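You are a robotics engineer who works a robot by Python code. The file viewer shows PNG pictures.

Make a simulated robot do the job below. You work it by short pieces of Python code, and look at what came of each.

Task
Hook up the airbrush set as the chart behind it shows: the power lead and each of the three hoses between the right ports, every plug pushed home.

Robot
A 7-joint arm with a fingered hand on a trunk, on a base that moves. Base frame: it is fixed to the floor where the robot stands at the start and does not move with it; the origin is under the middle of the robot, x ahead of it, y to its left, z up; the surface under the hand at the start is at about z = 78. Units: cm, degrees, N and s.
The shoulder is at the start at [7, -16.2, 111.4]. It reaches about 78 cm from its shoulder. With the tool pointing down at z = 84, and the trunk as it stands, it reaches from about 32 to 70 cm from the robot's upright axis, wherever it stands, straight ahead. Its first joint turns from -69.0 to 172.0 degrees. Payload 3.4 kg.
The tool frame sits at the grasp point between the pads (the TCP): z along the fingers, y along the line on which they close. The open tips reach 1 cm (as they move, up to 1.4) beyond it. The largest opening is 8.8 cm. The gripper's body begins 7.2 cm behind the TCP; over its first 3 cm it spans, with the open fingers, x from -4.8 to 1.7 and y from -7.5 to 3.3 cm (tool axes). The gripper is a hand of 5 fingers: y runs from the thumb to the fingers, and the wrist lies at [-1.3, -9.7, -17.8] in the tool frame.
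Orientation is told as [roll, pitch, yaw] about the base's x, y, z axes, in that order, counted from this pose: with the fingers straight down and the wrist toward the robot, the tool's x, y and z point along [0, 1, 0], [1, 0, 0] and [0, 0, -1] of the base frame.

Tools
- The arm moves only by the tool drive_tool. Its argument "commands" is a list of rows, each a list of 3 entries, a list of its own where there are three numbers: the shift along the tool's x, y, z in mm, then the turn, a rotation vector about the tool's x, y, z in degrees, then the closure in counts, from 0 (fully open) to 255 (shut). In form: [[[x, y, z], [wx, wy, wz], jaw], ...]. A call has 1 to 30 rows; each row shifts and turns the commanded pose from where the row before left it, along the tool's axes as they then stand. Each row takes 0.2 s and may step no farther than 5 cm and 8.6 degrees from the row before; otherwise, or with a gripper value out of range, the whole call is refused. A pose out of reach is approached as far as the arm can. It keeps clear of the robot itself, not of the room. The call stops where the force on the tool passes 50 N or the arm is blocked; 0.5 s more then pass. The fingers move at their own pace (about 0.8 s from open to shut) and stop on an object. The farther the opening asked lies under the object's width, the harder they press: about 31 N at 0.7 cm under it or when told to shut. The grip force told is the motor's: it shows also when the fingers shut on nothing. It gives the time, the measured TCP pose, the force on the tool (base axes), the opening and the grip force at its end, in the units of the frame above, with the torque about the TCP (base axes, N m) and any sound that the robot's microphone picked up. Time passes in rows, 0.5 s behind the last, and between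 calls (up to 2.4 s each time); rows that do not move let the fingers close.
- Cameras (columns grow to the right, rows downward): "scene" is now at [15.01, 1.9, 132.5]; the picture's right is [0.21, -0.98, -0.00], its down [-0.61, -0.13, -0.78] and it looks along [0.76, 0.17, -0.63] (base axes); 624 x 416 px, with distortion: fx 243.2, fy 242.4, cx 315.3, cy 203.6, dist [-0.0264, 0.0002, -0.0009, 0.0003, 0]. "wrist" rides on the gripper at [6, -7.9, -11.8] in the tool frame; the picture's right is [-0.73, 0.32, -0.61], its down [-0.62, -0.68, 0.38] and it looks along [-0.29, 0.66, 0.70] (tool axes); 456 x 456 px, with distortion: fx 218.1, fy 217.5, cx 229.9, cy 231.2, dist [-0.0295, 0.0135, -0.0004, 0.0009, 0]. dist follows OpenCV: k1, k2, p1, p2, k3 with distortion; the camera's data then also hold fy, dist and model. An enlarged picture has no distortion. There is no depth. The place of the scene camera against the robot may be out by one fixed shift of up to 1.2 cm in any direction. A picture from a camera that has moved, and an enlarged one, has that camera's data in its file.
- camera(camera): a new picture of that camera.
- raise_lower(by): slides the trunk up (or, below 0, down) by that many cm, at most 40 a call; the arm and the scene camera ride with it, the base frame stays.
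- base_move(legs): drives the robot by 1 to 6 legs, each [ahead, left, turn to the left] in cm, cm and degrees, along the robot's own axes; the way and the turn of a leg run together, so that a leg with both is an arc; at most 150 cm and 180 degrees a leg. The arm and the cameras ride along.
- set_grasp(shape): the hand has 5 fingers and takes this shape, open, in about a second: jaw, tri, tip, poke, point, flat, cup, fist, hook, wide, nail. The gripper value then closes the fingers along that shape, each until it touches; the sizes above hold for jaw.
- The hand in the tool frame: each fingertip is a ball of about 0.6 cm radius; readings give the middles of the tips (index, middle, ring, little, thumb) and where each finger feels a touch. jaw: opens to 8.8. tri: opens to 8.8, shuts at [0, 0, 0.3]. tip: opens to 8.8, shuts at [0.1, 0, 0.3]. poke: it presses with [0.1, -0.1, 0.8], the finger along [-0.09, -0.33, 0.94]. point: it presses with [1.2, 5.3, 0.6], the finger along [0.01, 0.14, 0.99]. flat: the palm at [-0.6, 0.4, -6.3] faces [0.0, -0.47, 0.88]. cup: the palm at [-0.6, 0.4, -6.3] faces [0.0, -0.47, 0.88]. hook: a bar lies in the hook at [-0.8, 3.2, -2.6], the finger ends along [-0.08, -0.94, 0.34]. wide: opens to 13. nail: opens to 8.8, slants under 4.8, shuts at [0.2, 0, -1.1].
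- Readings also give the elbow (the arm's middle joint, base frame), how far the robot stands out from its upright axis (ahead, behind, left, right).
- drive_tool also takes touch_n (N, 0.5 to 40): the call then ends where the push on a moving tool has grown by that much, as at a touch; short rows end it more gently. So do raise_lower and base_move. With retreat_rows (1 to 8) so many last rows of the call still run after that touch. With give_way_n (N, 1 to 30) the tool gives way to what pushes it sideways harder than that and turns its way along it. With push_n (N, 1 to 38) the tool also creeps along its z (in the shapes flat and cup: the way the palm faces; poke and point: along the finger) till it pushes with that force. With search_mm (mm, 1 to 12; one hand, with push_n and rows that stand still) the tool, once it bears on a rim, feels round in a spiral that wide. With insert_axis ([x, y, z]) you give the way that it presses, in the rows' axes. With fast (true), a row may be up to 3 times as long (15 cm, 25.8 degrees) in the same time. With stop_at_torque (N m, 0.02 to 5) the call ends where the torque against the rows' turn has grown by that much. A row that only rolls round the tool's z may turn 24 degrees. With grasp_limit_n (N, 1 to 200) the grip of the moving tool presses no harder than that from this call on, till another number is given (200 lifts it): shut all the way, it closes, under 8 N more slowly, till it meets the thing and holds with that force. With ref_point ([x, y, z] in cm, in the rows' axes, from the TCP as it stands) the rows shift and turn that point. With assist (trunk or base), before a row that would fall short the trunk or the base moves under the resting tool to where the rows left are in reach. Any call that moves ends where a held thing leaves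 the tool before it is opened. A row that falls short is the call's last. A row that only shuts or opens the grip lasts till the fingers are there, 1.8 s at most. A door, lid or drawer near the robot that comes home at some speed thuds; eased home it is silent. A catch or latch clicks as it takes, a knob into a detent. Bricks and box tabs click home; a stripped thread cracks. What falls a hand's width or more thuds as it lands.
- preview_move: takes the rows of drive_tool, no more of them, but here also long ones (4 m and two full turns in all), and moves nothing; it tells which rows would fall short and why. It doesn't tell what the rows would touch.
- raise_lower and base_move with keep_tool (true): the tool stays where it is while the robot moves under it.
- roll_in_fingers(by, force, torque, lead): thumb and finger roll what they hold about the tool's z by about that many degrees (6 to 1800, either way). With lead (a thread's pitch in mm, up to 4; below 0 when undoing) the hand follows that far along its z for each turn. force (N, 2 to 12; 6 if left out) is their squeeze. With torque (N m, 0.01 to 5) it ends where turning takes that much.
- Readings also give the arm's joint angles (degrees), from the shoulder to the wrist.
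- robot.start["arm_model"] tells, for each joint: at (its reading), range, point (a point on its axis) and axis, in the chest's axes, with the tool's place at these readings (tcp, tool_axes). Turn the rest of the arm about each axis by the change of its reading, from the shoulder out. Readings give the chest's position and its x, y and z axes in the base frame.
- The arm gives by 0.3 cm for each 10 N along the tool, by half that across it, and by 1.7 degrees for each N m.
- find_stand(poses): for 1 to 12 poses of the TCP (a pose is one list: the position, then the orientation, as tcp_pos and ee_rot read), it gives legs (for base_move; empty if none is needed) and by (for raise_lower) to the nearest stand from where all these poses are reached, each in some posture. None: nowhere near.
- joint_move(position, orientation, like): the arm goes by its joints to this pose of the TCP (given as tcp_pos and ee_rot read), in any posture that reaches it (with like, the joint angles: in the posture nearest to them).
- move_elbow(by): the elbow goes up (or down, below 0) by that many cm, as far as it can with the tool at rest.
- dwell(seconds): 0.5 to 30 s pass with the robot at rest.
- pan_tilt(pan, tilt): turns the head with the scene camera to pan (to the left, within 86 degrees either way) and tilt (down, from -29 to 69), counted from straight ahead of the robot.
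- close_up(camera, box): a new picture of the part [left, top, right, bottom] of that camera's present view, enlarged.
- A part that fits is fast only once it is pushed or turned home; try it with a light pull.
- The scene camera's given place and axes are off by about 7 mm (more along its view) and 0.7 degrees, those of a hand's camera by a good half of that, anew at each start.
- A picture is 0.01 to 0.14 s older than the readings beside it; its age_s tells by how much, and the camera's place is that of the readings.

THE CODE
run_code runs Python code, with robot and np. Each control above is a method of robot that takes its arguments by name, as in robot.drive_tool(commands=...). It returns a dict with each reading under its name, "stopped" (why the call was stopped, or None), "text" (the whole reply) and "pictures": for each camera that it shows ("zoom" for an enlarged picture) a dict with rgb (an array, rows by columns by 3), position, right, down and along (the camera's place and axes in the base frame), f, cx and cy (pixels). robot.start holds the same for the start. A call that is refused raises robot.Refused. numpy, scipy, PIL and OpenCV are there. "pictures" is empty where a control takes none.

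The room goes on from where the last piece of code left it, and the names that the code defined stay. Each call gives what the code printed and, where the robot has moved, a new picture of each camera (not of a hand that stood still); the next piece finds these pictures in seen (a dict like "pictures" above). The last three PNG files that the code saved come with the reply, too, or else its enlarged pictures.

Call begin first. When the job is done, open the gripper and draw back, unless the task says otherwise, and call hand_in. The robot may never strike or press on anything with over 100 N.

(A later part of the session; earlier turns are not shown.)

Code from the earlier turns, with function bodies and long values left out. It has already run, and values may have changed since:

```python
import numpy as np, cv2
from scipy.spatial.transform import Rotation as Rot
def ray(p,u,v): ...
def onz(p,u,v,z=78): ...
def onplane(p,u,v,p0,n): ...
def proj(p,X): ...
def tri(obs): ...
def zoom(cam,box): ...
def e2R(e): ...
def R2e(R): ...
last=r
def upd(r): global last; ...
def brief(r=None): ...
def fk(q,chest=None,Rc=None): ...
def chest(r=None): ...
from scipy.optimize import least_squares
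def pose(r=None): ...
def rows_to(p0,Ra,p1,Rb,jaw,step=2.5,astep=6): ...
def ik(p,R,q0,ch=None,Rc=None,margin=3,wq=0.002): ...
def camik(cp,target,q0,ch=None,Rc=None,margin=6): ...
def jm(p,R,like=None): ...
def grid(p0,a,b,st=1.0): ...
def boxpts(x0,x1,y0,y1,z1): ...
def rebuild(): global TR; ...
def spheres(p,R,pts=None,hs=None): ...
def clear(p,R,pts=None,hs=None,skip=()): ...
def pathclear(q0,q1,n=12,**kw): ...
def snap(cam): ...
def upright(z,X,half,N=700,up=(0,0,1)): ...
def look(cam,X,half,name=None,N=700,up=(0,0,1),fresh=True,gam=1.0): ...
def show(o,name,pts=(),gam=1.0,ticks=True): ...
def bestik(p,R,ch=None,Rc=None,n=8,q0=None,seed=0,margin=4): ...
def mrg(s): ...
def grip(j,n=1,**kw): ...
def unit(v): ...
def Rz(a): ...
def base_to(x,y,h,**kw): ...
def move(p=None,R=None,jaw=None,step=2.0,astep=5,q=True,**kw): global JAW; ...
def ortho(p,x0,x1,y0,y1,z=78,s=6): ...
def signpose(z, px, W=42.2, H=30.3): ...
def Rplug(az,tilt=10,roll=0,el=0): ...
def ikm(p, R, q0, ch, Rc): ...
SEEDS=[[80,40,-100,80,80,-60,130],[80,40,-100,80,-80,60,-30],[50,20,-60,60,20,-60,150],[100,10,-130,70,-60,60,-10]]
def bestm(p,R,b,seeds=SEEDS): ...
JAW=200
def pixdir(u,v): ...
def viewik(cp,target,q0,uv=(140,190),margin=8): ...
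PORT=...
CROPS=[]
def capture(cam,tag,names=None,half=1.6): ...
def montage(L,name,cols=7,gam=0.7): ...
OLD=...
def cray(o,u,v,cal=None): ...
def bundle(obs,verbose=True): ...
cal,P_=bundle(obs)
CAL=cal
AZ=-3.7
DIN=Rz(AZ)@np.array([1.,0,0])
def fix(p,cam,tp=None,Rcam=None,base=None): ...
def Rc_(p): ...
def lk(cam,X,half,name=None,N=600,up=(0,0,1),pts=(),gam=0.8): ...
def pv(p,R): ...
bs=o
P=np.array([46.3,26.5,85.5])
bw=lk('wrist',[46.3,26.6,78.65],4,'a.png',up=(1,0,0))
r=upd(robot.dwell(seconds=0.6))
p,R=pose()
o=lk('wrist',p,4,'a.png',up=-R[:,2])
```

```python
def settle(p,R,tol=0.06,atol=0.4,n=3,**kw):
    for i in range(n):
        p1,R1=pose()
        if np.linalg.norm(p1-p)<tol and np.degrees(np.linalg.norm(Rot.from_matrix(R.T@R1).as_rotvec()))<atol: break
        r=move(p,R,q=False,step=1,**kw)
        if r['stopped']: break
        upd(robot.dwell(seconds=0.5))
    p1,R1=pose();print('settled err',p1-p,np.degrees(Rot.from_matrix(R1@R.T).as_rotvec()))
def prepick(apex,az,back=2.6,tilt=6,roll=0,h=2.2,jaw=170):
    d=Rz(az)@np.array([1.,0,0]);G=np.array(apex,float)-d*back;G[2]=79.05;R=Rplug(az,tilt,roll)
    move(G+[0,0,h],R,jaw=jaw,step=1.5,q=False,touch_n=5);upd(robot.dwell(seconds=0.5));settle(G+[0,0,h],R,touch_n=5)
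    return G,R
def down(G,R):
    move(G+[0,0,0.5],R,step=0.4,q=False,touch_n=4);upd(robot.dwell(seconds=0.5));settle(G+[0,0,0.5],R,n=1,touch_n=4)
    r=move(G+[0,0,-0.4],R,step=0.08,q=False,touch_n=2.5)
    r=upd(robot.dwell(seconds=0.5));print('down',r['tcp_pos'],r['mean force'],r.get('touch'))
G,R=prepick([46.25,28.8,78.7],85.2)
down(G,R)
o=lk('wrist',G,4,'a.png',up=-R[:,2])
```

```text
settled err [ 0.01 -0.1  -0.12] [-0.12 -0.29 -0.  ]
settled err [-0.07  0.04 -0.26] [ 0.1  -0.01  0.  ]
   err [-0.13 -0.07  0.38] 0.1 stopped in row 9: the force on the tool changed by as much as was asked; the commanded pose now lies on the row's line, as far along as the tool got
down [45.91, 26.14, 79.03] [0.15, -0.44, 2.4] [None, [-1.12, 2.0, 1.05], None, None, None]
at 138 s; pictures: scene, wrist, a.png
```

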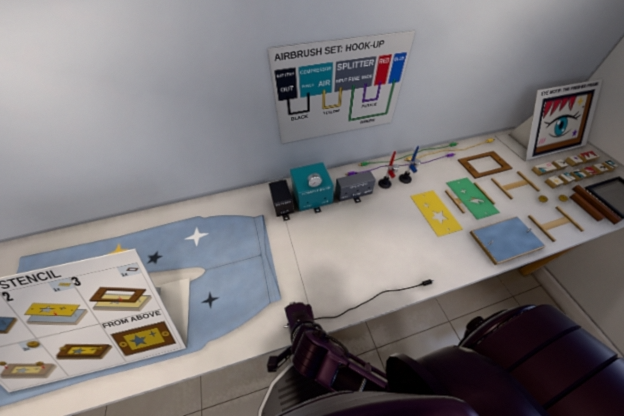

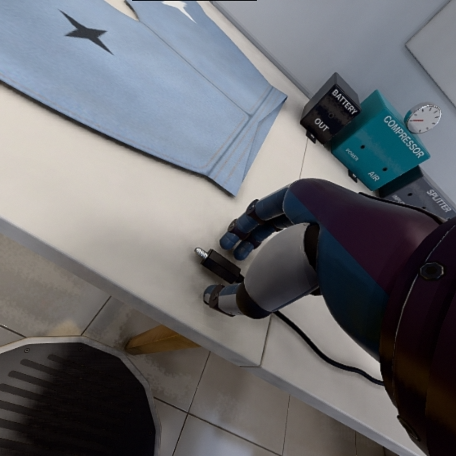

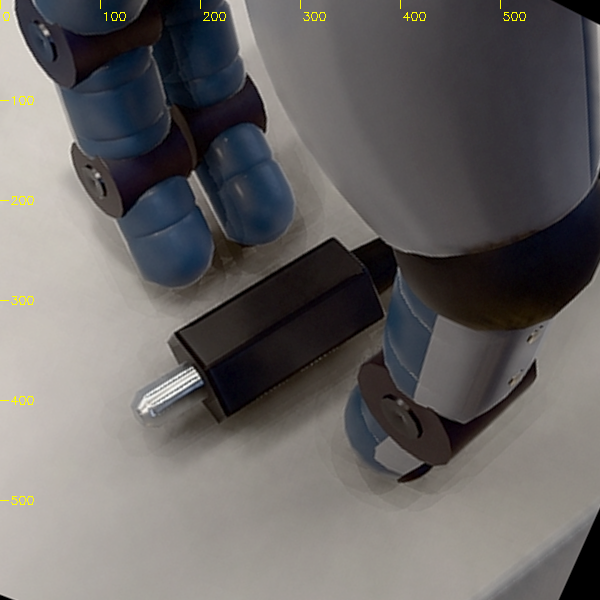

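```python
r=grip(255,grasp_limit_n=7);JAW=255
print(r['grip_width'],r['finger_force'],r['fingertips'],r.get('touch'),r['contact_force'])
o=lk('wrist',G,3,'a.png',up=-R[:,2])
r=grip(255,n=3,grasp_limit_n=18)
print(r['grip_width'],r['finger_force'],r['fingertips'],r.get('touch'),r['contact_force'])
o=lk('wrist',G,3,'b.png',up=-R[:,2])
```

```text
1.14 6.6 [[0.76, 1.03, 0.21], [-0.76, 1.14, 0.27], [-2.15, -0.58, -4.78], [-3.02, -0.69, -5.36], [-0.05, -1.15, 0.18]] [[0.67, 0.62, 0.34], [-0.83, 0.61, 0.36], None, None, [0.02, -0.79, 0.21]] [-0.4, 0.2, 1.5]
0.81 17.9 [[0.63, 0.89, 0.22], [-0.75, 0.91, 0.33], [-2.0, -0.63, -5.42], [-3.0, -0.62, -5.94], [0.05, -1.04, 0.15]] [[0.77, 0.58, 0.31], [-0.73, 0.65, 0.28], None, None, [0.03, -0.71, 0.22]] [-0.2, 0.3, -0.1]
at 141 s; pictures: scene, wrist, a.png, b.png
```

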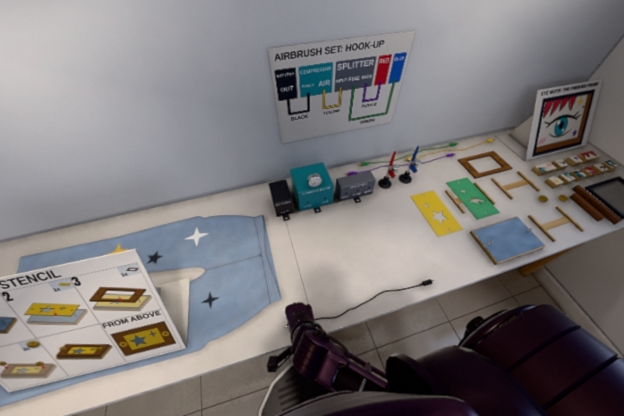

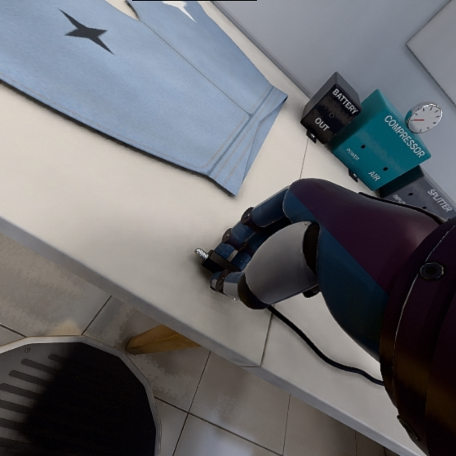

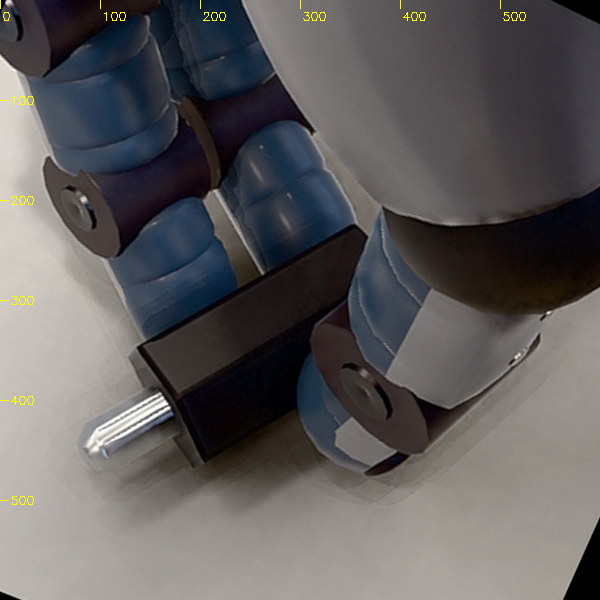

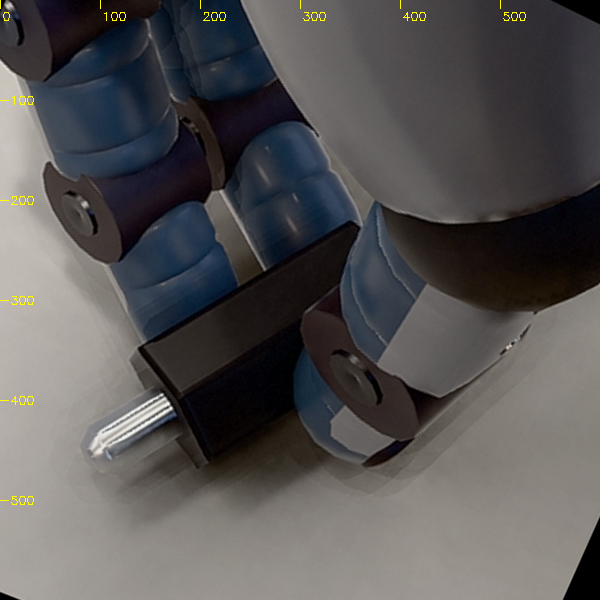

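```python
p,R=pose()
move(p+[0,0,2],R,step=0.5,q=False)
move(p+[4,-4,9],Rplug(70,6,10),step=1.2)
upd(robot.dwell(seconds=0.5))
p,R=pose()
hw=lk('wrist',p+R@np.array([0.6,0,0.3]),3,'a.png',up=-R[:,2])
```

```text
t 143.9 tcp [49.31, 22.95, 86.45] rot [6.0, 7.8, -16.8] F [0.2, 1.0, 0.0] T [0.02, -0.02, 0.0] w 0.86 ff 18.5 stop None
   q [-19.0, 0.4, -23.4, 125.2, -20.8, -80.8, 38.7] elb [17.54, 12.74, 99.93] base [17.76, 27.98, 0.4] chest [17.76, 27.99, 130.21]
    touch : [[0.59, 0.63, 0.34], [-0.84, 0.63, 0.35], None, None, [-0.12, -0.8, 0.22]]
    out of reach, approached as far as the arm can : row 7 (row 7: the arm would meet the robot's body; short by 0.7 cm and 1.0 degrees)
    joints allow a turn about the tool's z of : [0.0, -320.0]
   err [-0.59  0.8  -1.54] 3.9 None
at 144 s; pictures: scene, wrist, a.png
```

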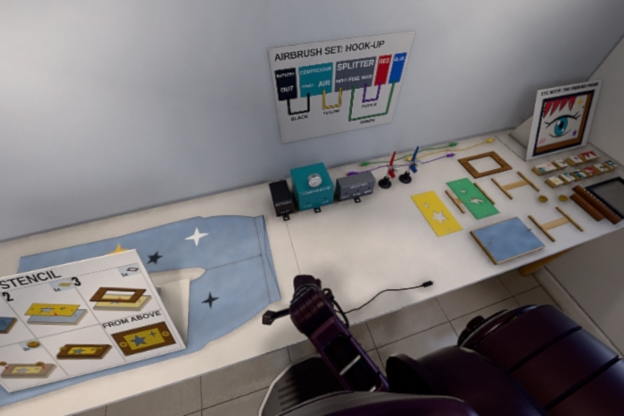

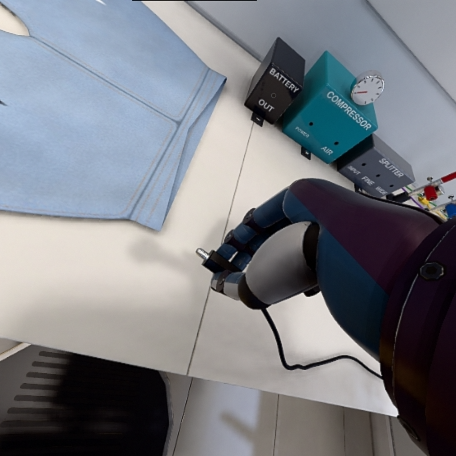

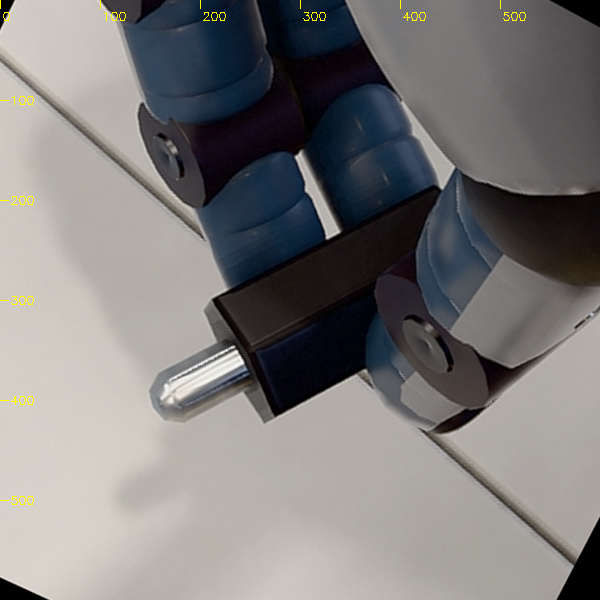

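```python
PL=dict(tip=0.95,body=2.6,r=0.72,rt=0.275,rel=1.0)
def plugpts(apex,d,upv,pl=None,roll=0):
    pl=pl or PL
    d=unit(d);s=unit(np.cross(upv,d));u=np.cross(d,s);F=np.array(apex)-d*pl['tip'];B=F-d*pl['body']
    hx=[np.cos(np.radians(60*k+roll))*s*pl['r']+np.sin(np.radians(60*k+roll))*u*pl['r'] for k in range(6)]
    return dict(apex=np.array(apex),F=F,B=B,E=B-d*pl['rel'],f=[F+h for h in hx],b=[B+h for h in hx],s=s,u=u,d=d)
def overlay(o,M,name,gam=0.7,extra=(),pl=None):
    pl=pl or PL
    im=np.ascontiguousarray((255*(o['rgb']/255.)**gam).astype(np.uint8))
    def L(a,b,c=(0,255,0)): cv2.line(im,tuple(int(round(x*16)) for x in proj(o,a)),tuple(int(round(x*16)) for x in proj(o,b)),c,1,cv2.LINE_AA,4)
    for k in range(6): L(M['f'][k],M['f'][(k+1)%6]);L(M['b'][k],M['b'][(k+1)%6]);L(M['f'][k],M['b'][k])
    L(M['apex'],M['E'],(255,0,0))
    for k in range(6): cv2.putText(im,str(k),tuple(int(x) for x in proj(o,M['f'][k])),0,0.4,(255,255,0),1)
    for c in (M['F'],M['apex']-M['d']*0.2):
        cs=[c+pl['rt']*(np.cos(a)*M['s']+np.sin(a)*M['u']) for a in np.linspace(0,2*np.pi,17)]
        for a,b in zip(cs,cs[1:]): L(a,b,(255,0,255))
    o2=dict(o);o2['rgb']=im;show(o2,name,extra)
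move([62,14,88],Rplug(55,6,15),step=2)
r=upd(robot.move_elbow(by=25));brief()
p,R=hw['tp']
INH=dict(apex=np.array([2.66*np.cos(np.radians(6))-0.04,-0.08,0.35+2.66*np.sin(np.radians(6))]),d=np.array([np.cos(np.radians(6)),0,np.sin(np.radians(6))]))
overlay(hw,plugpts(p+R@INH['apex'],R@INH['d'],-R[:,2]),'a.png')
```

```text
t 145.1 tcp [49.32, 22.87, 86.48] rot [6.2, 8.1, -17.2] F [0.6, 0.4, -0.5] T [0.02, 0.0, 0.02] w 0.86 ff 18.6 stop None
   q [-19.1, -0.6, -22.4, 125.2, -20.7, -80.9, 37.7] elb [17.46, 13.21, 100.01] base [17.76, 27.98, 0.4] chest [17.75, 28.02, 130.17]
    touch : [[0.53, 0.66, 0.33], [-0.82, 0.58, 0.32], None, None, [-0.23, -0.68, 0.16]]
    out of reach, approached as far as the arm can : row 1 (row 1: the arm would meet the robot's body; short by 1.8 cm and 2.0 degrees)
    joints allow a turn about the tool's z of : [0.0, -320.0]
   err [-12.68   8.87  -1.52] 19.0 None
t 145.7 tcp [49.3, 22.89, 86.45] rot [6.2, 7.9, -16.9] F [0.4, -0.1, 0.2] T [-0.03, 0.01, -0.01] w 0.86 ff 18.1 stop None
   q [-19.1, -0.5, -22.6, 125.2, -20.8, -80.7, 37.7] elb [17.37, 13.15, 100.11] base [17.76, 27.98, 0.4] chest [17.75, 28.01, 130.17]
    touch : [[0.57, 0.56, 0.24], [-0.87, 0.5, 0.33], None, None, [-0.19, -0.65, 0.18]]
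    out of reach, approached as far as the arm can : row 1
at 146 s; pictures: scene, wrist, a.png
```

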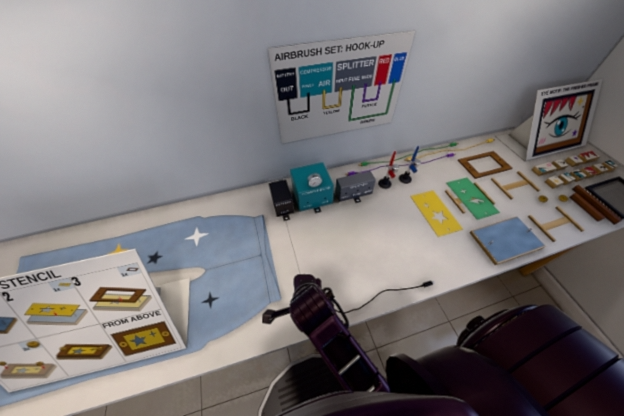

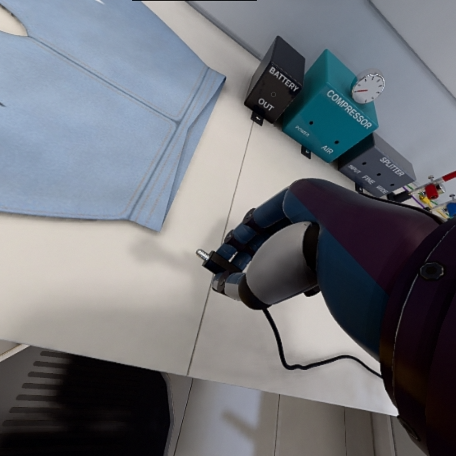

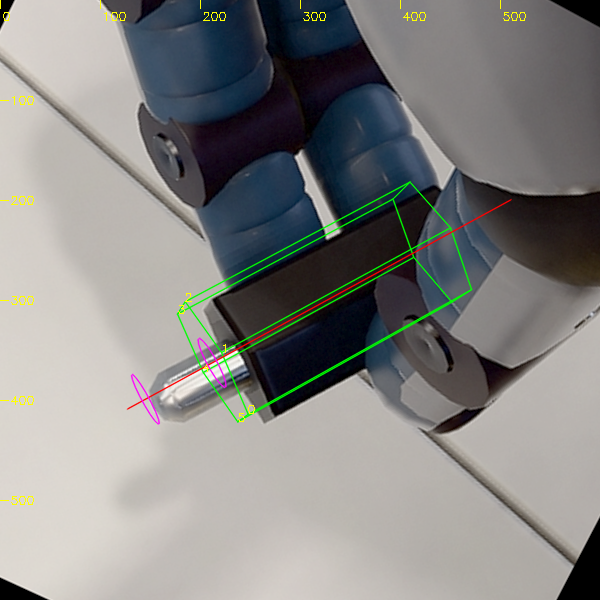

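```python
p,R=pose()
for d,RR in [([3,0,-2],R),([6,0,0],R),([0,-4,-2],R),([4,0,-2],Rplug(75,6,0)),([0,0,-3],R),([8,-4,-3],R)]:
    p0,Ra=pose();rows=rows_to(p0,Ra,p+d,RR,JAW,1,2)
    print(d,robot.preview_move(commands=rows)['text'].split('\n')[0][:200])
```

```text
[3, 0, -2] every row is in reach
[6, 0, 0] every row is in reach
[0, -4, -2] every row is in reach
[4, 0, -2] every row is in reach
[0, 0, -3] every row is in reach
[8, -4, -3] every row is in reach
at 146 s; pictures: scene, wrist
```

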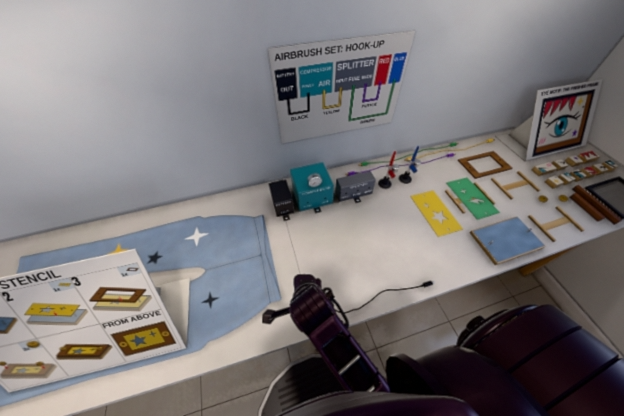

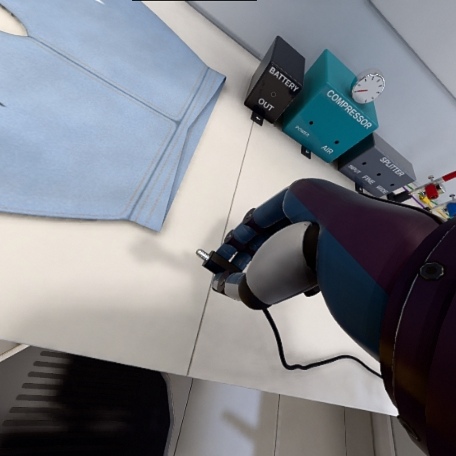

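```python
def brief(r=None):
    r=r or last
    print('t',r['clock'],'tcp',r['tcp_pos'],'rot',r['ee_rot'],'F',r.get('mean force',r['contact_force']),'w',r['grip_width'],'ff',r['finger_force'],'stop',r['stopped'])
    print('   q',r['joint angles'],'elb',r['elbow'],'base',r['robot x, y, heading'],'chz',r['chest position'][2])
    for k in r:
        if k not in robot.start and k!='mean force' and not k.startswith(('joints allow','stopped in')): print('   ',k,':',r[k])
move(p+[12,-6,-2],R,step=1.5)
r=upd(robot.move_elbow(by=22));brief()
p,R=pose()
hs=lk('scene',p+R@np.array([0.6,0,0.3]),3,'a.png')
```

```text
t 148.4 tcp [61.45, 16.89, 84.43] rot [6.2, 7.9, -16.9] F [0.3, 0.4, 0.1] w 0.86 ff 18.0 stop None
   q [2.4, 9.5, -17.2, 104.6, -3.1, -77.4, 39.2] elb [29.07, 7.66, 99.69] base [17.76, 27.98, 0.4] chz 130.05
    touch : [[0.6, 0.65, 0.27], [-0.74, 0.55, 0.27], None, None, [-0.2, -0.69, 0.15]]
   err [ 0.15  0.   -0.02] 0.0 None
t 151.0 tcp [61.51, 16.88, 84.48] rot [6.3, 7.9, -16.9] F [-0.4, -0.5, -0.2] w 0.86 ff 17.5 stop None
   q [75.6, 32.5, -130.8, 105.0, 23.4, -58.2, 130.4] elb [51.27, -2.71, 121.48] base [17.76, 27.98, 0.4] chz 129.98
    touch : [[0.41, 0.49, 0.3], [-0.78, 0.59, 0.36], None, None, [-0.13, -0.67, 0.2]]
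at 151 s; pictures: scene, wrist, a.png
```

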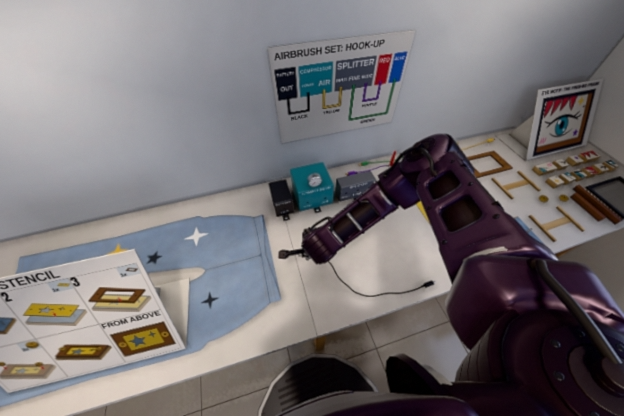

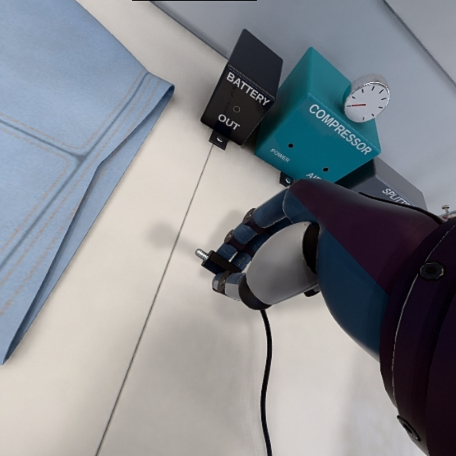

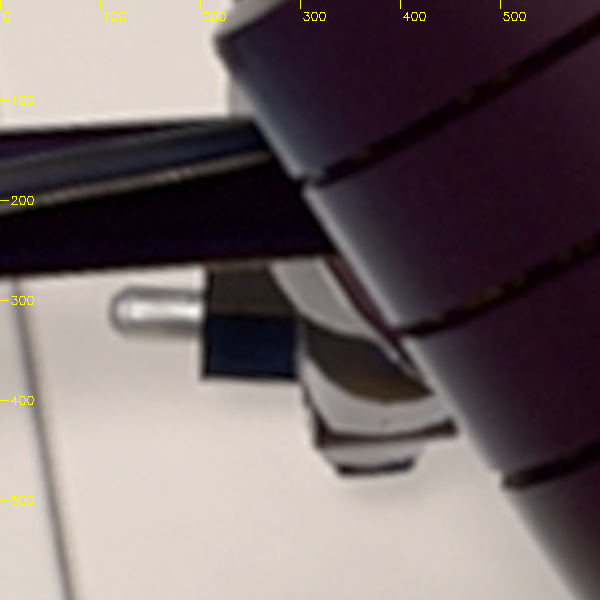

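```python
Ri=Rplug(AZ,6,32)
P=PORT['OUT']-DIN*9.5
print(bestm(PORT['OUT']-DIN*1.5,Ri,(17.8,28,0,130),SEEDS[:1]))
pv(P,Ri)
move(P,Ri,step=1.5,astep=4)
upd(robot.dwell(seconds=0.5));settle(P,Ri)
p,R=pose()
hw=lk('wrist',p+R@np.array([1.0,0,0.4]),2.2,'a.png',up=-R[:,2],N=700)
hs=lk('scene',p+R@np.array([0.6,0,0.3]),4,'b.png')
hp=lk('wrist',PORT['OUT'],2,'c.png',N=400,pts=[PORT['OUT']],gam=0.5)
```

```text
[]
every row is in reach
fingertips at the last pose, as now bent (base frame): [[72.1, 18.2, 81.9], [70.8, 18.4, 81.8], [68.7, 16.6, 87.2], [67.7, 16.6, 87.5], [71.5, 19.9, 83.0]]
t 156.1 tcp [71.59, 18.81, 82.38] rot [6.3, 32.1, -93.7] F [0.7, 0.0, -0.9] w 0.86 ff 18.0 stop None
   q [63.1, 21.7, -101.4, 62.7, 67.4, -61.4, 148.9] elb [51.0, 3.45, 116.22] base [17.76, 27.98, 0.4] chz 130.08
    touch : [[0.51, 0.47, 0.33], [-0.81, 0.57, 0.33], None, None, [-0.08, -0.75, 0.27]]
   err [-0.22 -0.13 -0.22] 0.3 None
settled err [-0.03 -0.05 -0.02] [ 0.3  -0.02  0.1 ]
at 160 s; pictures: scene, wrist, a.png, b.png, c.png
```

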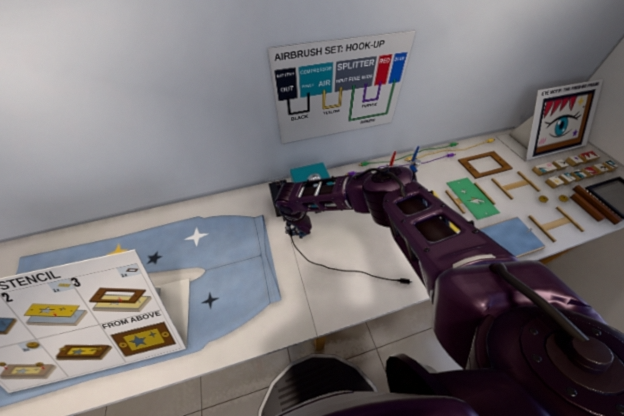

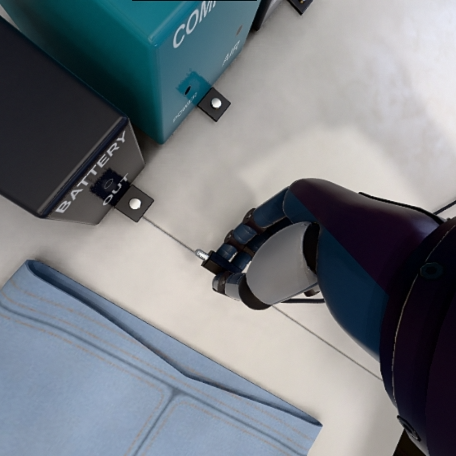

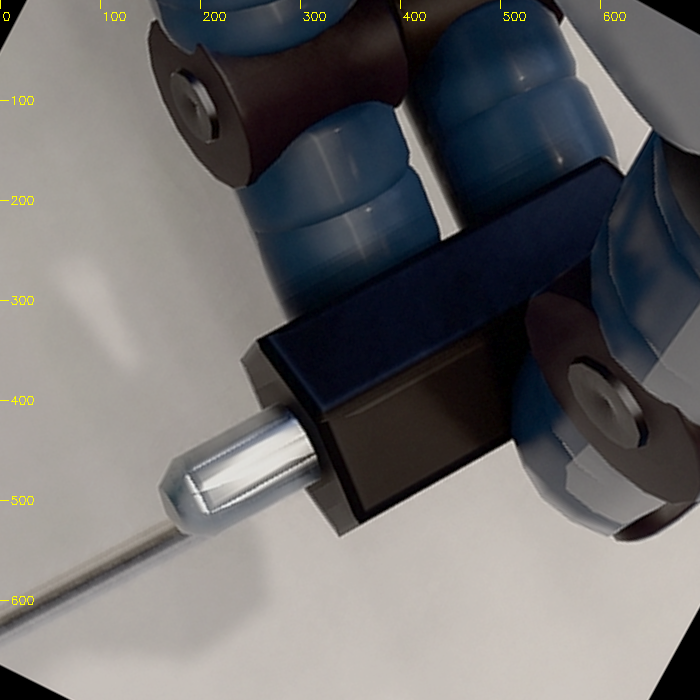

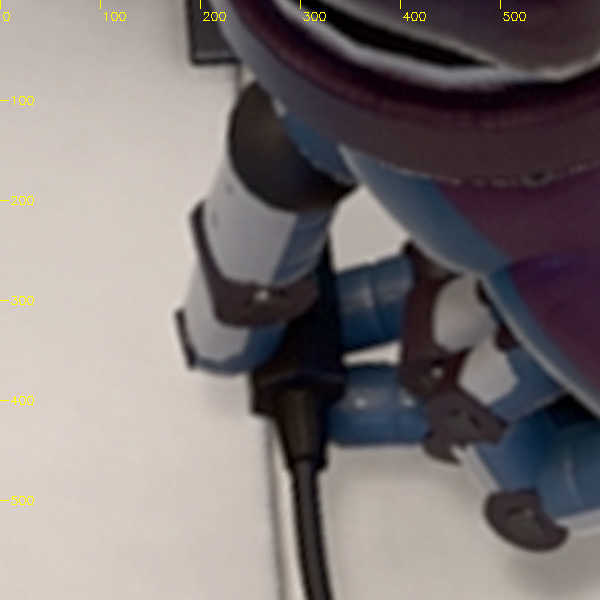

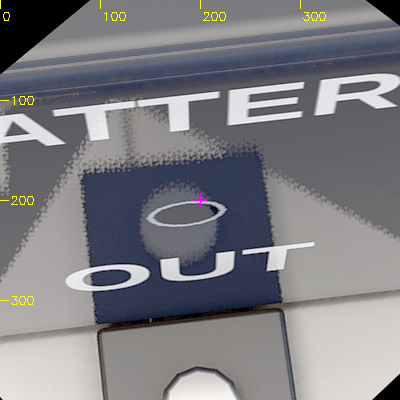

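```python
for cz in (118,122,126): print(cz,bestm(PORT['OUT']-DIN*1.2,Ri,(17.8,28,0,cz),SEEDS[:1]))
r=upd(robot.raise_lower(by=-8,keep_tool=True));brief()
upd(robot.dwell(seconds=0.5));settle(P,Ri)
n0=len(CROPS);capture('wrist','w5',['OUT','POWER','AIR']);montage(CROPS[n0:],'a.png',cols=3)
```

```text
118 [(18, array([  84.,   12., -119.,   46.,  100.,  -63.,  132.]))]
122 [(20, array([  77.,    9., -117.,   36.,   98.,  -61.,  127.]))]
126 []
t 161.5 tcp [71.79, 19.01, 82.51] rot [6.1, 32.3, -93.6] F [-0.2, -0.3, 0.1] w 0.81 ff 17.6 stop None
   q [72.6, 27.5, -101.8, 77.5, 71.0, -69.5, 154.1] elb [52.46, 0.3, 113.27] base [17.76, 27.98, 0.4] chz 122.3
    touch : [[0.84, 0.48, 0.26], [-0.76, 0.6, 0.35], None, None, [-0.08, -0.84, 0.26]]
settled err [ 0.1   0.09 -0.11] [-0.09  0.18  0.01]
at 165 s; pictures: scene, wrist, a.png
```

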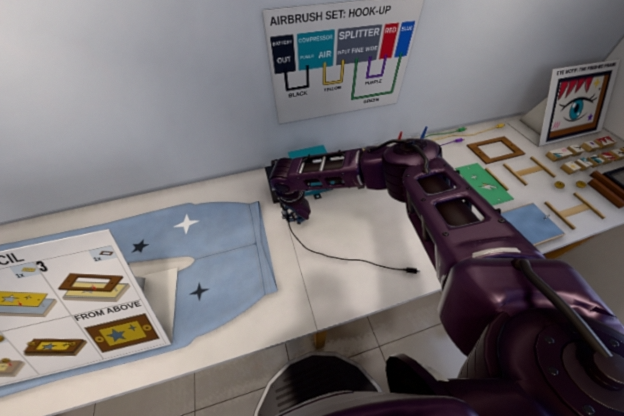

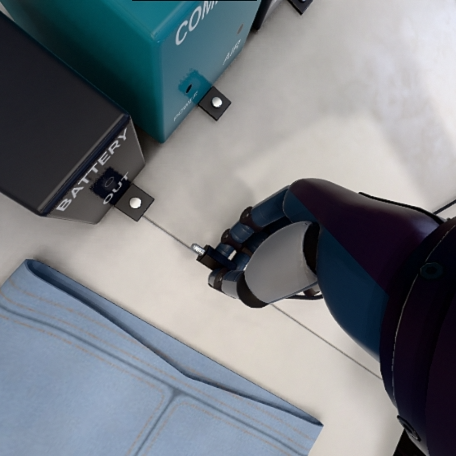

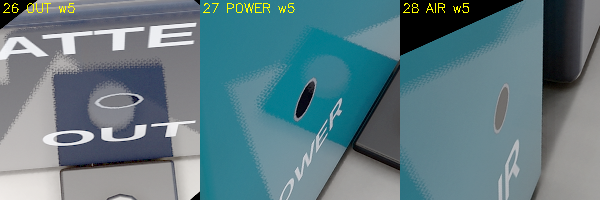

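```python
for o,uv in zip(CROPS[n0:],[(119,101),(105,99.5),(102,109)]): o['uv']=uv
obs=[(o,o['name'],o['uv'],1) for o in CROPS]+[(o,n,uv,0.3) for o,n,uv in OLD]
cal,P_=bundle(obs)
hw0=hw
p,R=pose()
hw=lk('wrist',p+R@np.array([1.0,0,0.4]),2.2,'a.png',up=-R[:,2],N=700)
hs=lk('scene',p+R@np.array([0.6,0,0.3]),4,'b.png')
print(last['fingertips'],last['touch'])
```

```text
{'wp': array([-0.28, -0.47, -0.18]), 'ww': array([ 0.27,  0.25, -0.65]), 'sp': array([-0.29, -0.03,  0.11]), 'sw': array([-0.3 , -0.09,  0.77])} [0.05 0.05 0.05 0.07 0.07 0.08 0.58 0.61 0.49 0.45 0.43 0.16]
OUT [81.25 18.4  82.59] [0.04 0.03 0.07]
POWER [80.74 10.08 82.59] [0.04 0.02 0.05]
AIR [80.33  3.67 82.62] [0.04 0.03 0.05]
INPUT [79.8  -4.07 82.67] [0.06 0.03 0.06]
FINE [79.51 -8.54 82.68] [0.07 0.03 0.06]
WIDE [ 79.25 -13.02  82.68] [0.08 0.04 0.07]
RED [ 78.69 -22.01  85.64] [0.07 0.05 0.07]
BLUE [ 78.05 -31.13  85.89] [0.46 0.35 0.81]
OUT w0 [ 0.02 -0.02  0.02] | POWER w0 [ 0.01 -0.06  0.03] | OUT s0 [0.   0.01 0.  ] | POWER s0 [0.01 0.   0.  ] | AIR s0 [-0.01 -0.03  0.  ] | INPUT s0 [-0.  0. -0.] | FINE s0 [-0.    0.01 -0.01] | POWER w1 [-0.03  0.11 -0.04] | AIR w1 [-0.02  0.09 -0.06] | OUT w2 [-0.03  0.03 -0.02] | POWER w2 [-0.01  0.01 -0.01] | AIR w2 [-0.    0.01  0.  ] | INPUT w2 [0.01 0.05 0.  ] | FINE w2 [0.01 0.05 0.  ] | WIDE w2 [ 0.02  0.06 -0.  ] | RED w2 [ 0.01  0.02 -0.02] | OUT w3 [-0.   -0.   -0.01] | POWER w3 [ 0.01 -0.02 -0.01] | AIR w3 [ 0.01 -0.03 -0.01] | INPUT w3 [0.01 0.01 0.02] | FINE w3 [0.02 0.01 0.02] | WIDE w3 [0.03 0.   0.03] | RED w3 [ 0.   -0.03  0.02] | INPUT w4 [-0.01 -0.08 -0.02] | FINE w4 [-0.02 -0.07 -0.02] | WIDE w4 [-0.04 -0.07 -0.03] | OUT w5 [ 0.02 -0.01  0.01] | POWER w5 [ 0.01 -0.04  0.03] | AIR w5 [ 0.01 -0.05  0.06] | OUT None [ 0.   -0.01 -0.01] | POWER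 None [-0.04 -0.04 -0.08] | AIR None [-0.04 -0.   -0.03] | INPUT None [-0.1   0.04 -0.02] | FINE None [-0.08  0.04 -0.02] | WIDE None [-0.1   0.07 -0.01] | RED None [-0.1   0.04 -0.04] | BLUE None [-0.03 -0.03 -0.03] | POWER None [ 0.07 -0.01  0.02] | AIR None [0.06 0.02 0.07] | INPUT None [-0.    0.05  0.06] | FINE None [-0.03  0.07  0.07] | WIDE None [0.02 0.05 0.06] | RED None [-0.02  0.05  0.03] | BLUE None [0.03 0.03 0.03] | [[0.76, 0.74, 0.16], [-0.73, 0.65, 0.21], [-2.06, -0.33, -5.45], [-3.02, -0.39, -5.87], [0.2, -0.98, 0.23]] [[0.79, 0.64, 0.22], [-0.54, 0.64, 0.28], None, None, [0.21, -0.58, 0.17]]
at 165 s; pictures: a.png, b.png
```

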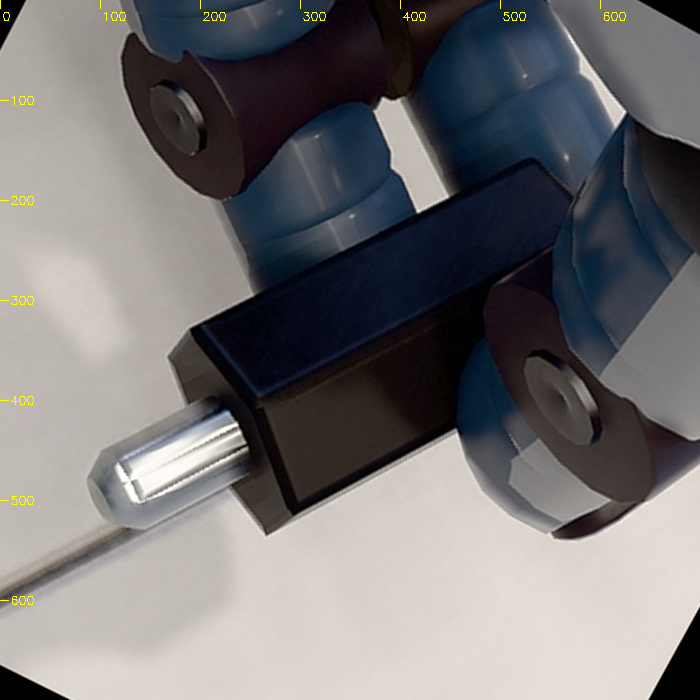

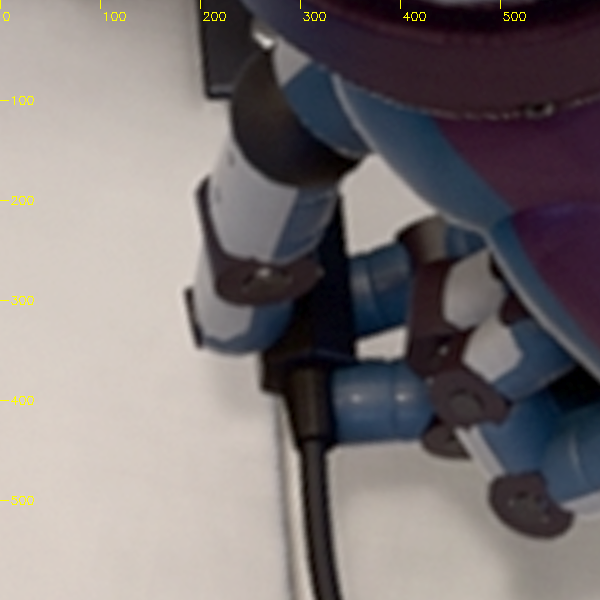

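```python
def refix(o,oldcal):
    o=dict(o);R=o['tp'][1];o['position']=o['position']+R@(CAL['wp']-oldcal['wp'])
    dR=Rot.from_rotvec(R@np.radians(CAL['ww']-oldcal['ww'])).as_matrix()
    for k in('right','down','along'): o[k]=dR@o[k]
    return o
oc=CAL;CAL=cal;PORT.update({k:v.copy() for k,v in P_.items()});PORT['BLUE'][2]=85.64
hw=refix(hw,oc);hw0=refix(hw0,oc)
def getpt(M,k):
    if k in M: return M[k]
    return M[k[0]][int(k[1])]
def fitinhand(o,clicks,pl=None,y0=-0.07,z0=0.33,sy=0.05,sz=0.12,extra=(),name=None,freer=False):
    pl=dict(pl or PL);p,R=o['tp']
    def mk(v,tp=None):
        p_,R_=tp or (p,R)
        d=unit([1,v[3],v[4]]);c=np.array([0,v[1],v[2]]);F=c+d*v[0]/d[0]
        pl2=dict(pl);pl2['r']=v[6];pl2['body']=v[7]
        return plugpts(p_+R_@(F+d*pl['tip']),R_@d,-R_[:,2],pl2,v[5]),F,d
    def f(v):
        M,_,_=mk(v);res=[(proj(o,getpt(M,k))-np.array(uv))/2.5 for k,uv in clicks.items()]
        for o2,k,uv,sg in extra:
            M2,_,_=mk(v,o2['tp']);res.append((proj(o2,getpt(M2,k))-np.array(uv))/sg)
        return np.r_[np.concatenate(res),(v[1]-y0)/sy,(v[2]-z0)/sz,v[3]/0.15,(v[4]-0.1)/0.15,v[5]/40,(v[6]-pl['r'])/(0.05 if freer else 0.005),(v[7]-pl['body'])/(0.05 if freer else 0.01)]
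    s=least_squares(f,[1.5,y0,z0,0,0.1,0,pl['r'],pl['body']]);M,F,d=mk(s.x)
    sd=np.sqrt(np.diag(np.linalg.inv(s.jac.T@s.jac)))
    print('F',F,'yaw,pitch',np.degrees(s.x[3:5]),'+-',np.degrees(sd[3:5]),'roll',round(s.x[5],1),'r,body',s.x[6:],'c',s.x[1:3],'res',np.abs(s.fun).max().round(1))
    if name: overlay(o,M,name,pl=pl)
    return dict(F=F,d=d,apex=F+d*pl['tip'])
I0=fitinhand(hw0,dict(f3=(242,363),f2=(259,339),f1=(319,414),f0=(359,523),f5=(340,535),b2=(602,157)),name='a.png',freer=True)
I1=fitinhand(hw,dict(f3=(167,358),f2=(191,329),f1=(256,402),f0=(293,516),f5=(268,533),b2=(531,157)),name='b.png',freer=True)
p,R=hs['tp'];overlay(hs,plugpts(p+R@I1['apex'],R@I1['d'],-R[:,2]),'c.png')
```

```text
F [ 1.48 -0.2   0.75] yaw,pitch [-1.83  5.04] +- [0.61 0.77] roll 2.2 r,body [0.75 2.59] c [-0.15  0.62] res 2.4
F [ 1.97 -0.21  0.35] yaw,pitch [-4.44 -0.03] +- [0.63 0.76] roll 2.7 r,body [0.74 2.55] c [-0.06  0.35] res 1.5
at 165 s; pictures: a.png, b.png, c.png
```

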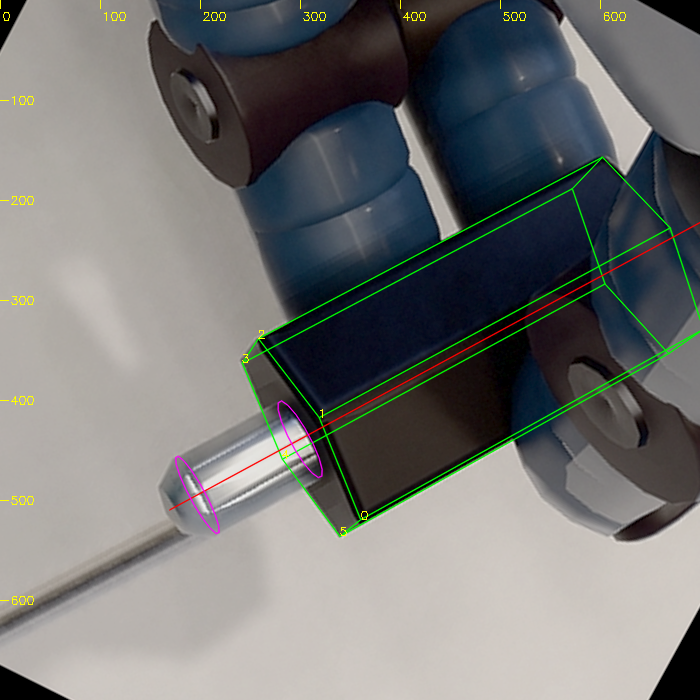

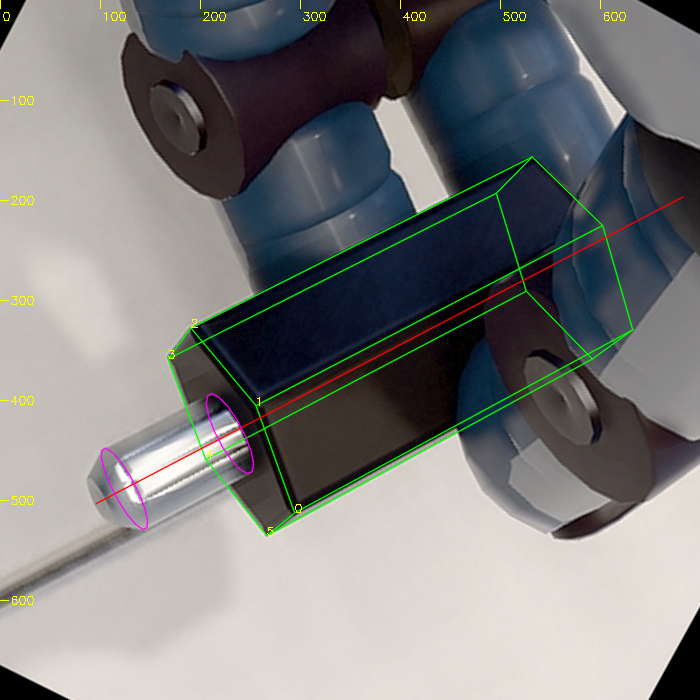

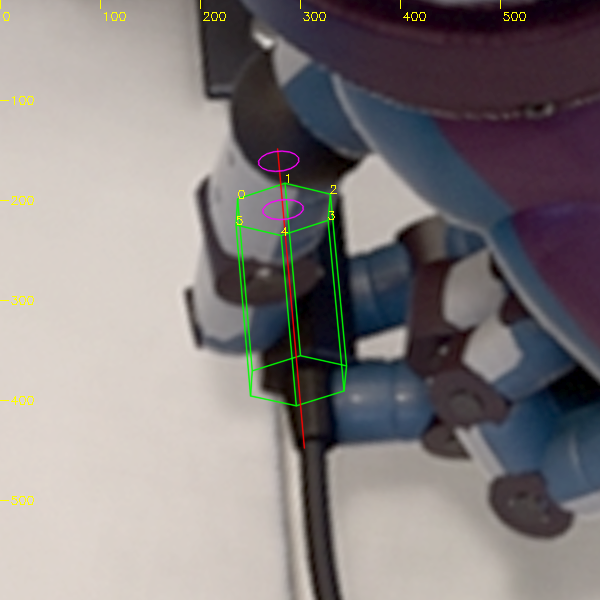

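```python
PL['r']=0.745
def align(I,roll=32,az=AZ):
    R=Rplug(az,6,roll);d=Rz(az)@np.array([1.,0,0]);a=R@I['d'];ax=np.cross(a,d)
    return Rot.from_rotvec(ax/np.linalg.norm(ax)*np.arcsin(np.linalg.norm(ax))).as_matrix()@R
def tipstate(I,port):
    p,R=pose();e=Rz(-AZ)@(p+R@I['apex']-PORT[port]);F=Rz(-AZ)@np.array(last.get('mean force',last['contact_force']))
    print('tip depth,left,up',e,'F',F,'w',last['grip_width'],'touch',[t for t in last.get('touch',[]) if t])
    return e
def plugview(name='a.png'):
    p,R=pose();return lk('wrist',p+R@np.array([1.0,0,0.4]),2.2,name,up=-R[:,2],N=700)
def chk(I,name='a.png',pl=None,roll=0):
    o=plugview(None);p,R=o['tp'];overlay(o,plugpts(p+R@I['apex'],R@I['d'],-R[:,2],pl,roll),name,pl=pl);return o
I=I1;Ri=align(I)
P=PORT['OUT']-DIN*1.0-Ri@I['apex']
print(clear(P+DIN*2,Ri))
move(P-DIN*2,Ri,step=1,astep=2,q=False);move(P,Ri,step=0.5,touch_n=3)
upd(robot.dwell(seconds=0.5));settle(P,Ri,touch_n=3);tipstate(I,'OUT')
hw=chk(I)
hs=lk('scene',PORT['OUT']-DIN*2,4,'b.png',pts=[PORT['OUT']])
```

```text
{'sign': 34.1, 'comp': -0.2, 'bat': 0.5, 'spl': 13.7, 'red': 32.7, 'blue': 41.7, 'eye': 99.2, 'gauge': 4.0, 'wall': 8.3, 'table': 1.2}
t 167.9 tcp [77.38, 18.46, 82.9] rot [-2.7, 31.6, -99.1] F [0.1, -0.4, -0.2] w 0.78 ff 12.7 stop None
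   q [72.5, 13.0, -98.4, 40.9, 84.8, -74.3, 128.5] elb [54.15, 7.72, 112.64] base [17.76, 27.98, 0.4] chz 122.27
    touch : [[0.69, 0.61, 0.17], [-0.69, 0.77, 0.35], None, None, [0.01, -0.62, 0.19]]
   err [0.07 0.04 0.04] 0.2 None
settled err [ 0.16 -0.01 -0.12] [ 0.06  0.1  -0.12]
tip depth,left,up [-0.84 -0.01 -0.12] F [ 0.28 -0.06  0.29] w 0.8 touch [[0.69, 0.61, 0.14], [-0.86, 0.78, 0.34], [0.0, -0.6, 0.19]]
at 172 s; pictures: scene, wrist, a.png, b.png
```

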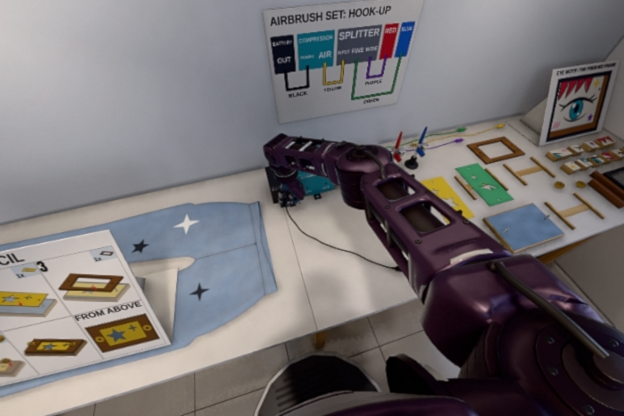

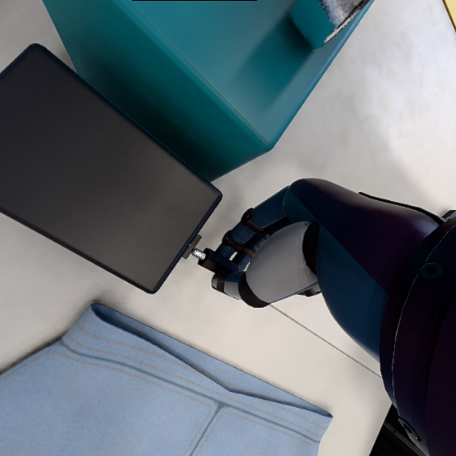

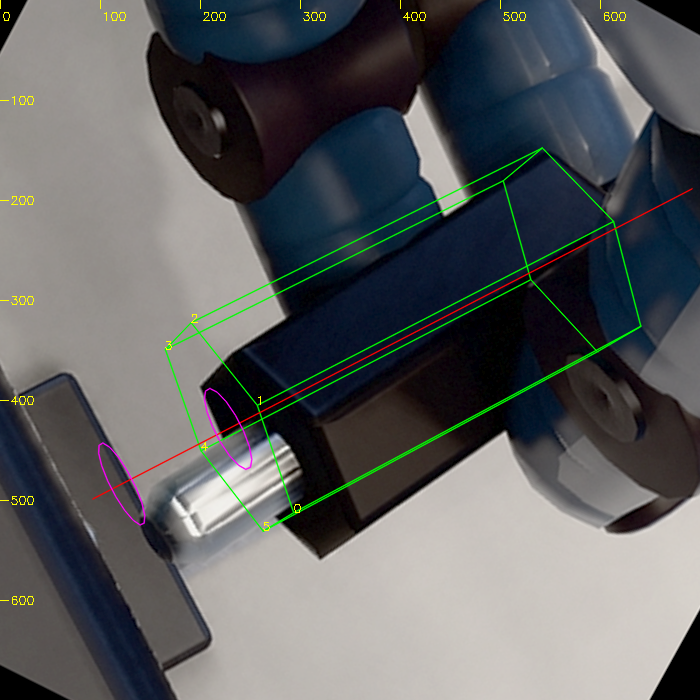

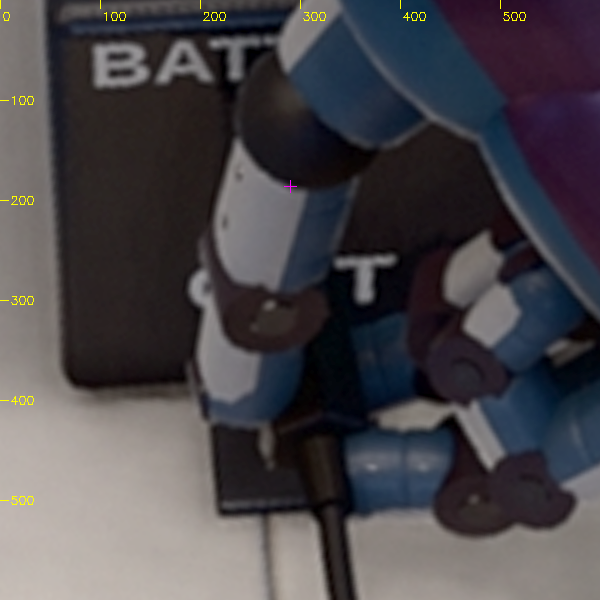

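```python
p,R=pose()
move(p-DIN*6,R,step=1,q=False)
Rd=Rplug(35,4,0)
print(bestm([66,16,79.1],Rd,(17.8,28,0,122),SEEDS[:1]),bestm([66,16,79.1],Rd,(17.8,28,0,128),SEEDS[:1]))
pv([68,16,81.5],Rd)
move([68,16,81.5],Rd,step=1.5,astep=4)
move([68,16,78.8],Rd,step=0.15,touch_n=2.5)
```

```text
[(0, array([  76.,   21., -124.,   93.,   44.,  -81.,  150.]))] [(4, array([  65.,   19., -120.,   81.,   37.,  -77.,  147.]))]
every row is in reach
fingertips at the last pose, as now bent (base frame): [[69.0, 15.9, 81.4], [67.9, 14.9, 81.3], [65.8, 14.9, 86.9], [65.0, 14.4, 87.2], [67.4, 16.9, 81.3]]
t 176.9 tcp [68.05, 16.08, 81.79] rot [3.7, 0.0, -54.9] F [-0.4, -0.1, -0.2] w 0.86 ff 12.2 stop None
   q [82.6, 19.4, -128.8, 92.8, 50.1, -77.4, 149.7] elb [54.67, 4.14, 116.73] base [17.76, 27.98, 0.4] chz 122.31
    touch : [[0.71, 0.58, 0.21], [-0.81, 0.62, 0.26], None, None, [0.04, -0.58, 0.18]]
   err [0.05 0.08 0.29] 0.3 None
t 181.2 tcp [68.0, 16.01, 79.01] rot [4.0, -0.3, -54.3] F [0.7, 0.4, 1.1] w 0.72 ff 15.3 stop stopped in row 19: the force on the tool changed by as much as was asked; the commanded pose now lies on the row's line, as far along as the tool got
   q [80.4, 17.8, -130.6, 89.5, 48.7, -75.0, 150.8] elb [54.48, 4.97, 114.98] base [17.76, 27.98, 0.4] chz 121.78
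    touch : [[0.77, 0.66, 0.18], [-0.61, 0.68, 0.29], None, None, [-0.05, -0.59, 0.17]]
   err [0.   0.01 0.21] 0.8 stopped in row 19: the force on the tool changed by as much as was asked; the commanded pose now lies on the row's line, as far along as the tool got
at 181 s; pictures: scene, wrist
```

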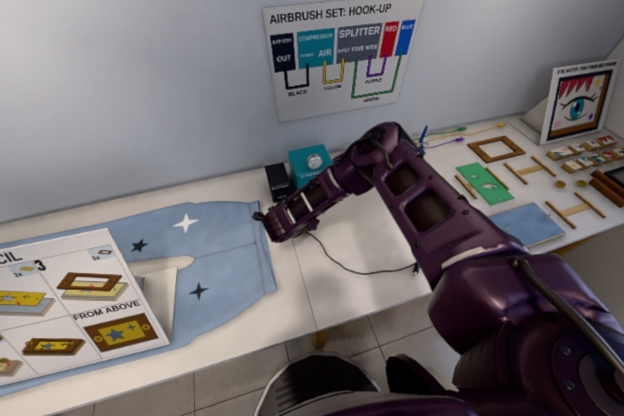

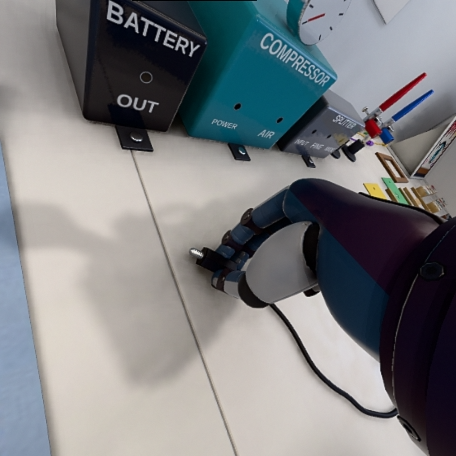

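```python
r=grip(215);r=grip(170);JAW=170
p,R=pose();move(p+[0,0,0.4],R,step=0.4,q=False);upd(robot.dwell(seconds=0.5))
n0=len(CROPS);capture('wrist','w6',['OUT','POWER','AIR','INPUT','FINE']);montage(CROPS[n0:],'a.png',cols=5)
p,R=pose()
tw=lk('wrist',p+R@np.array([0.5,0,0.7]),3,'b.png',up=-R[:,2],N=700)
```

```text
at 185 s; pictures: scene, wrist, a.png, b.png
```

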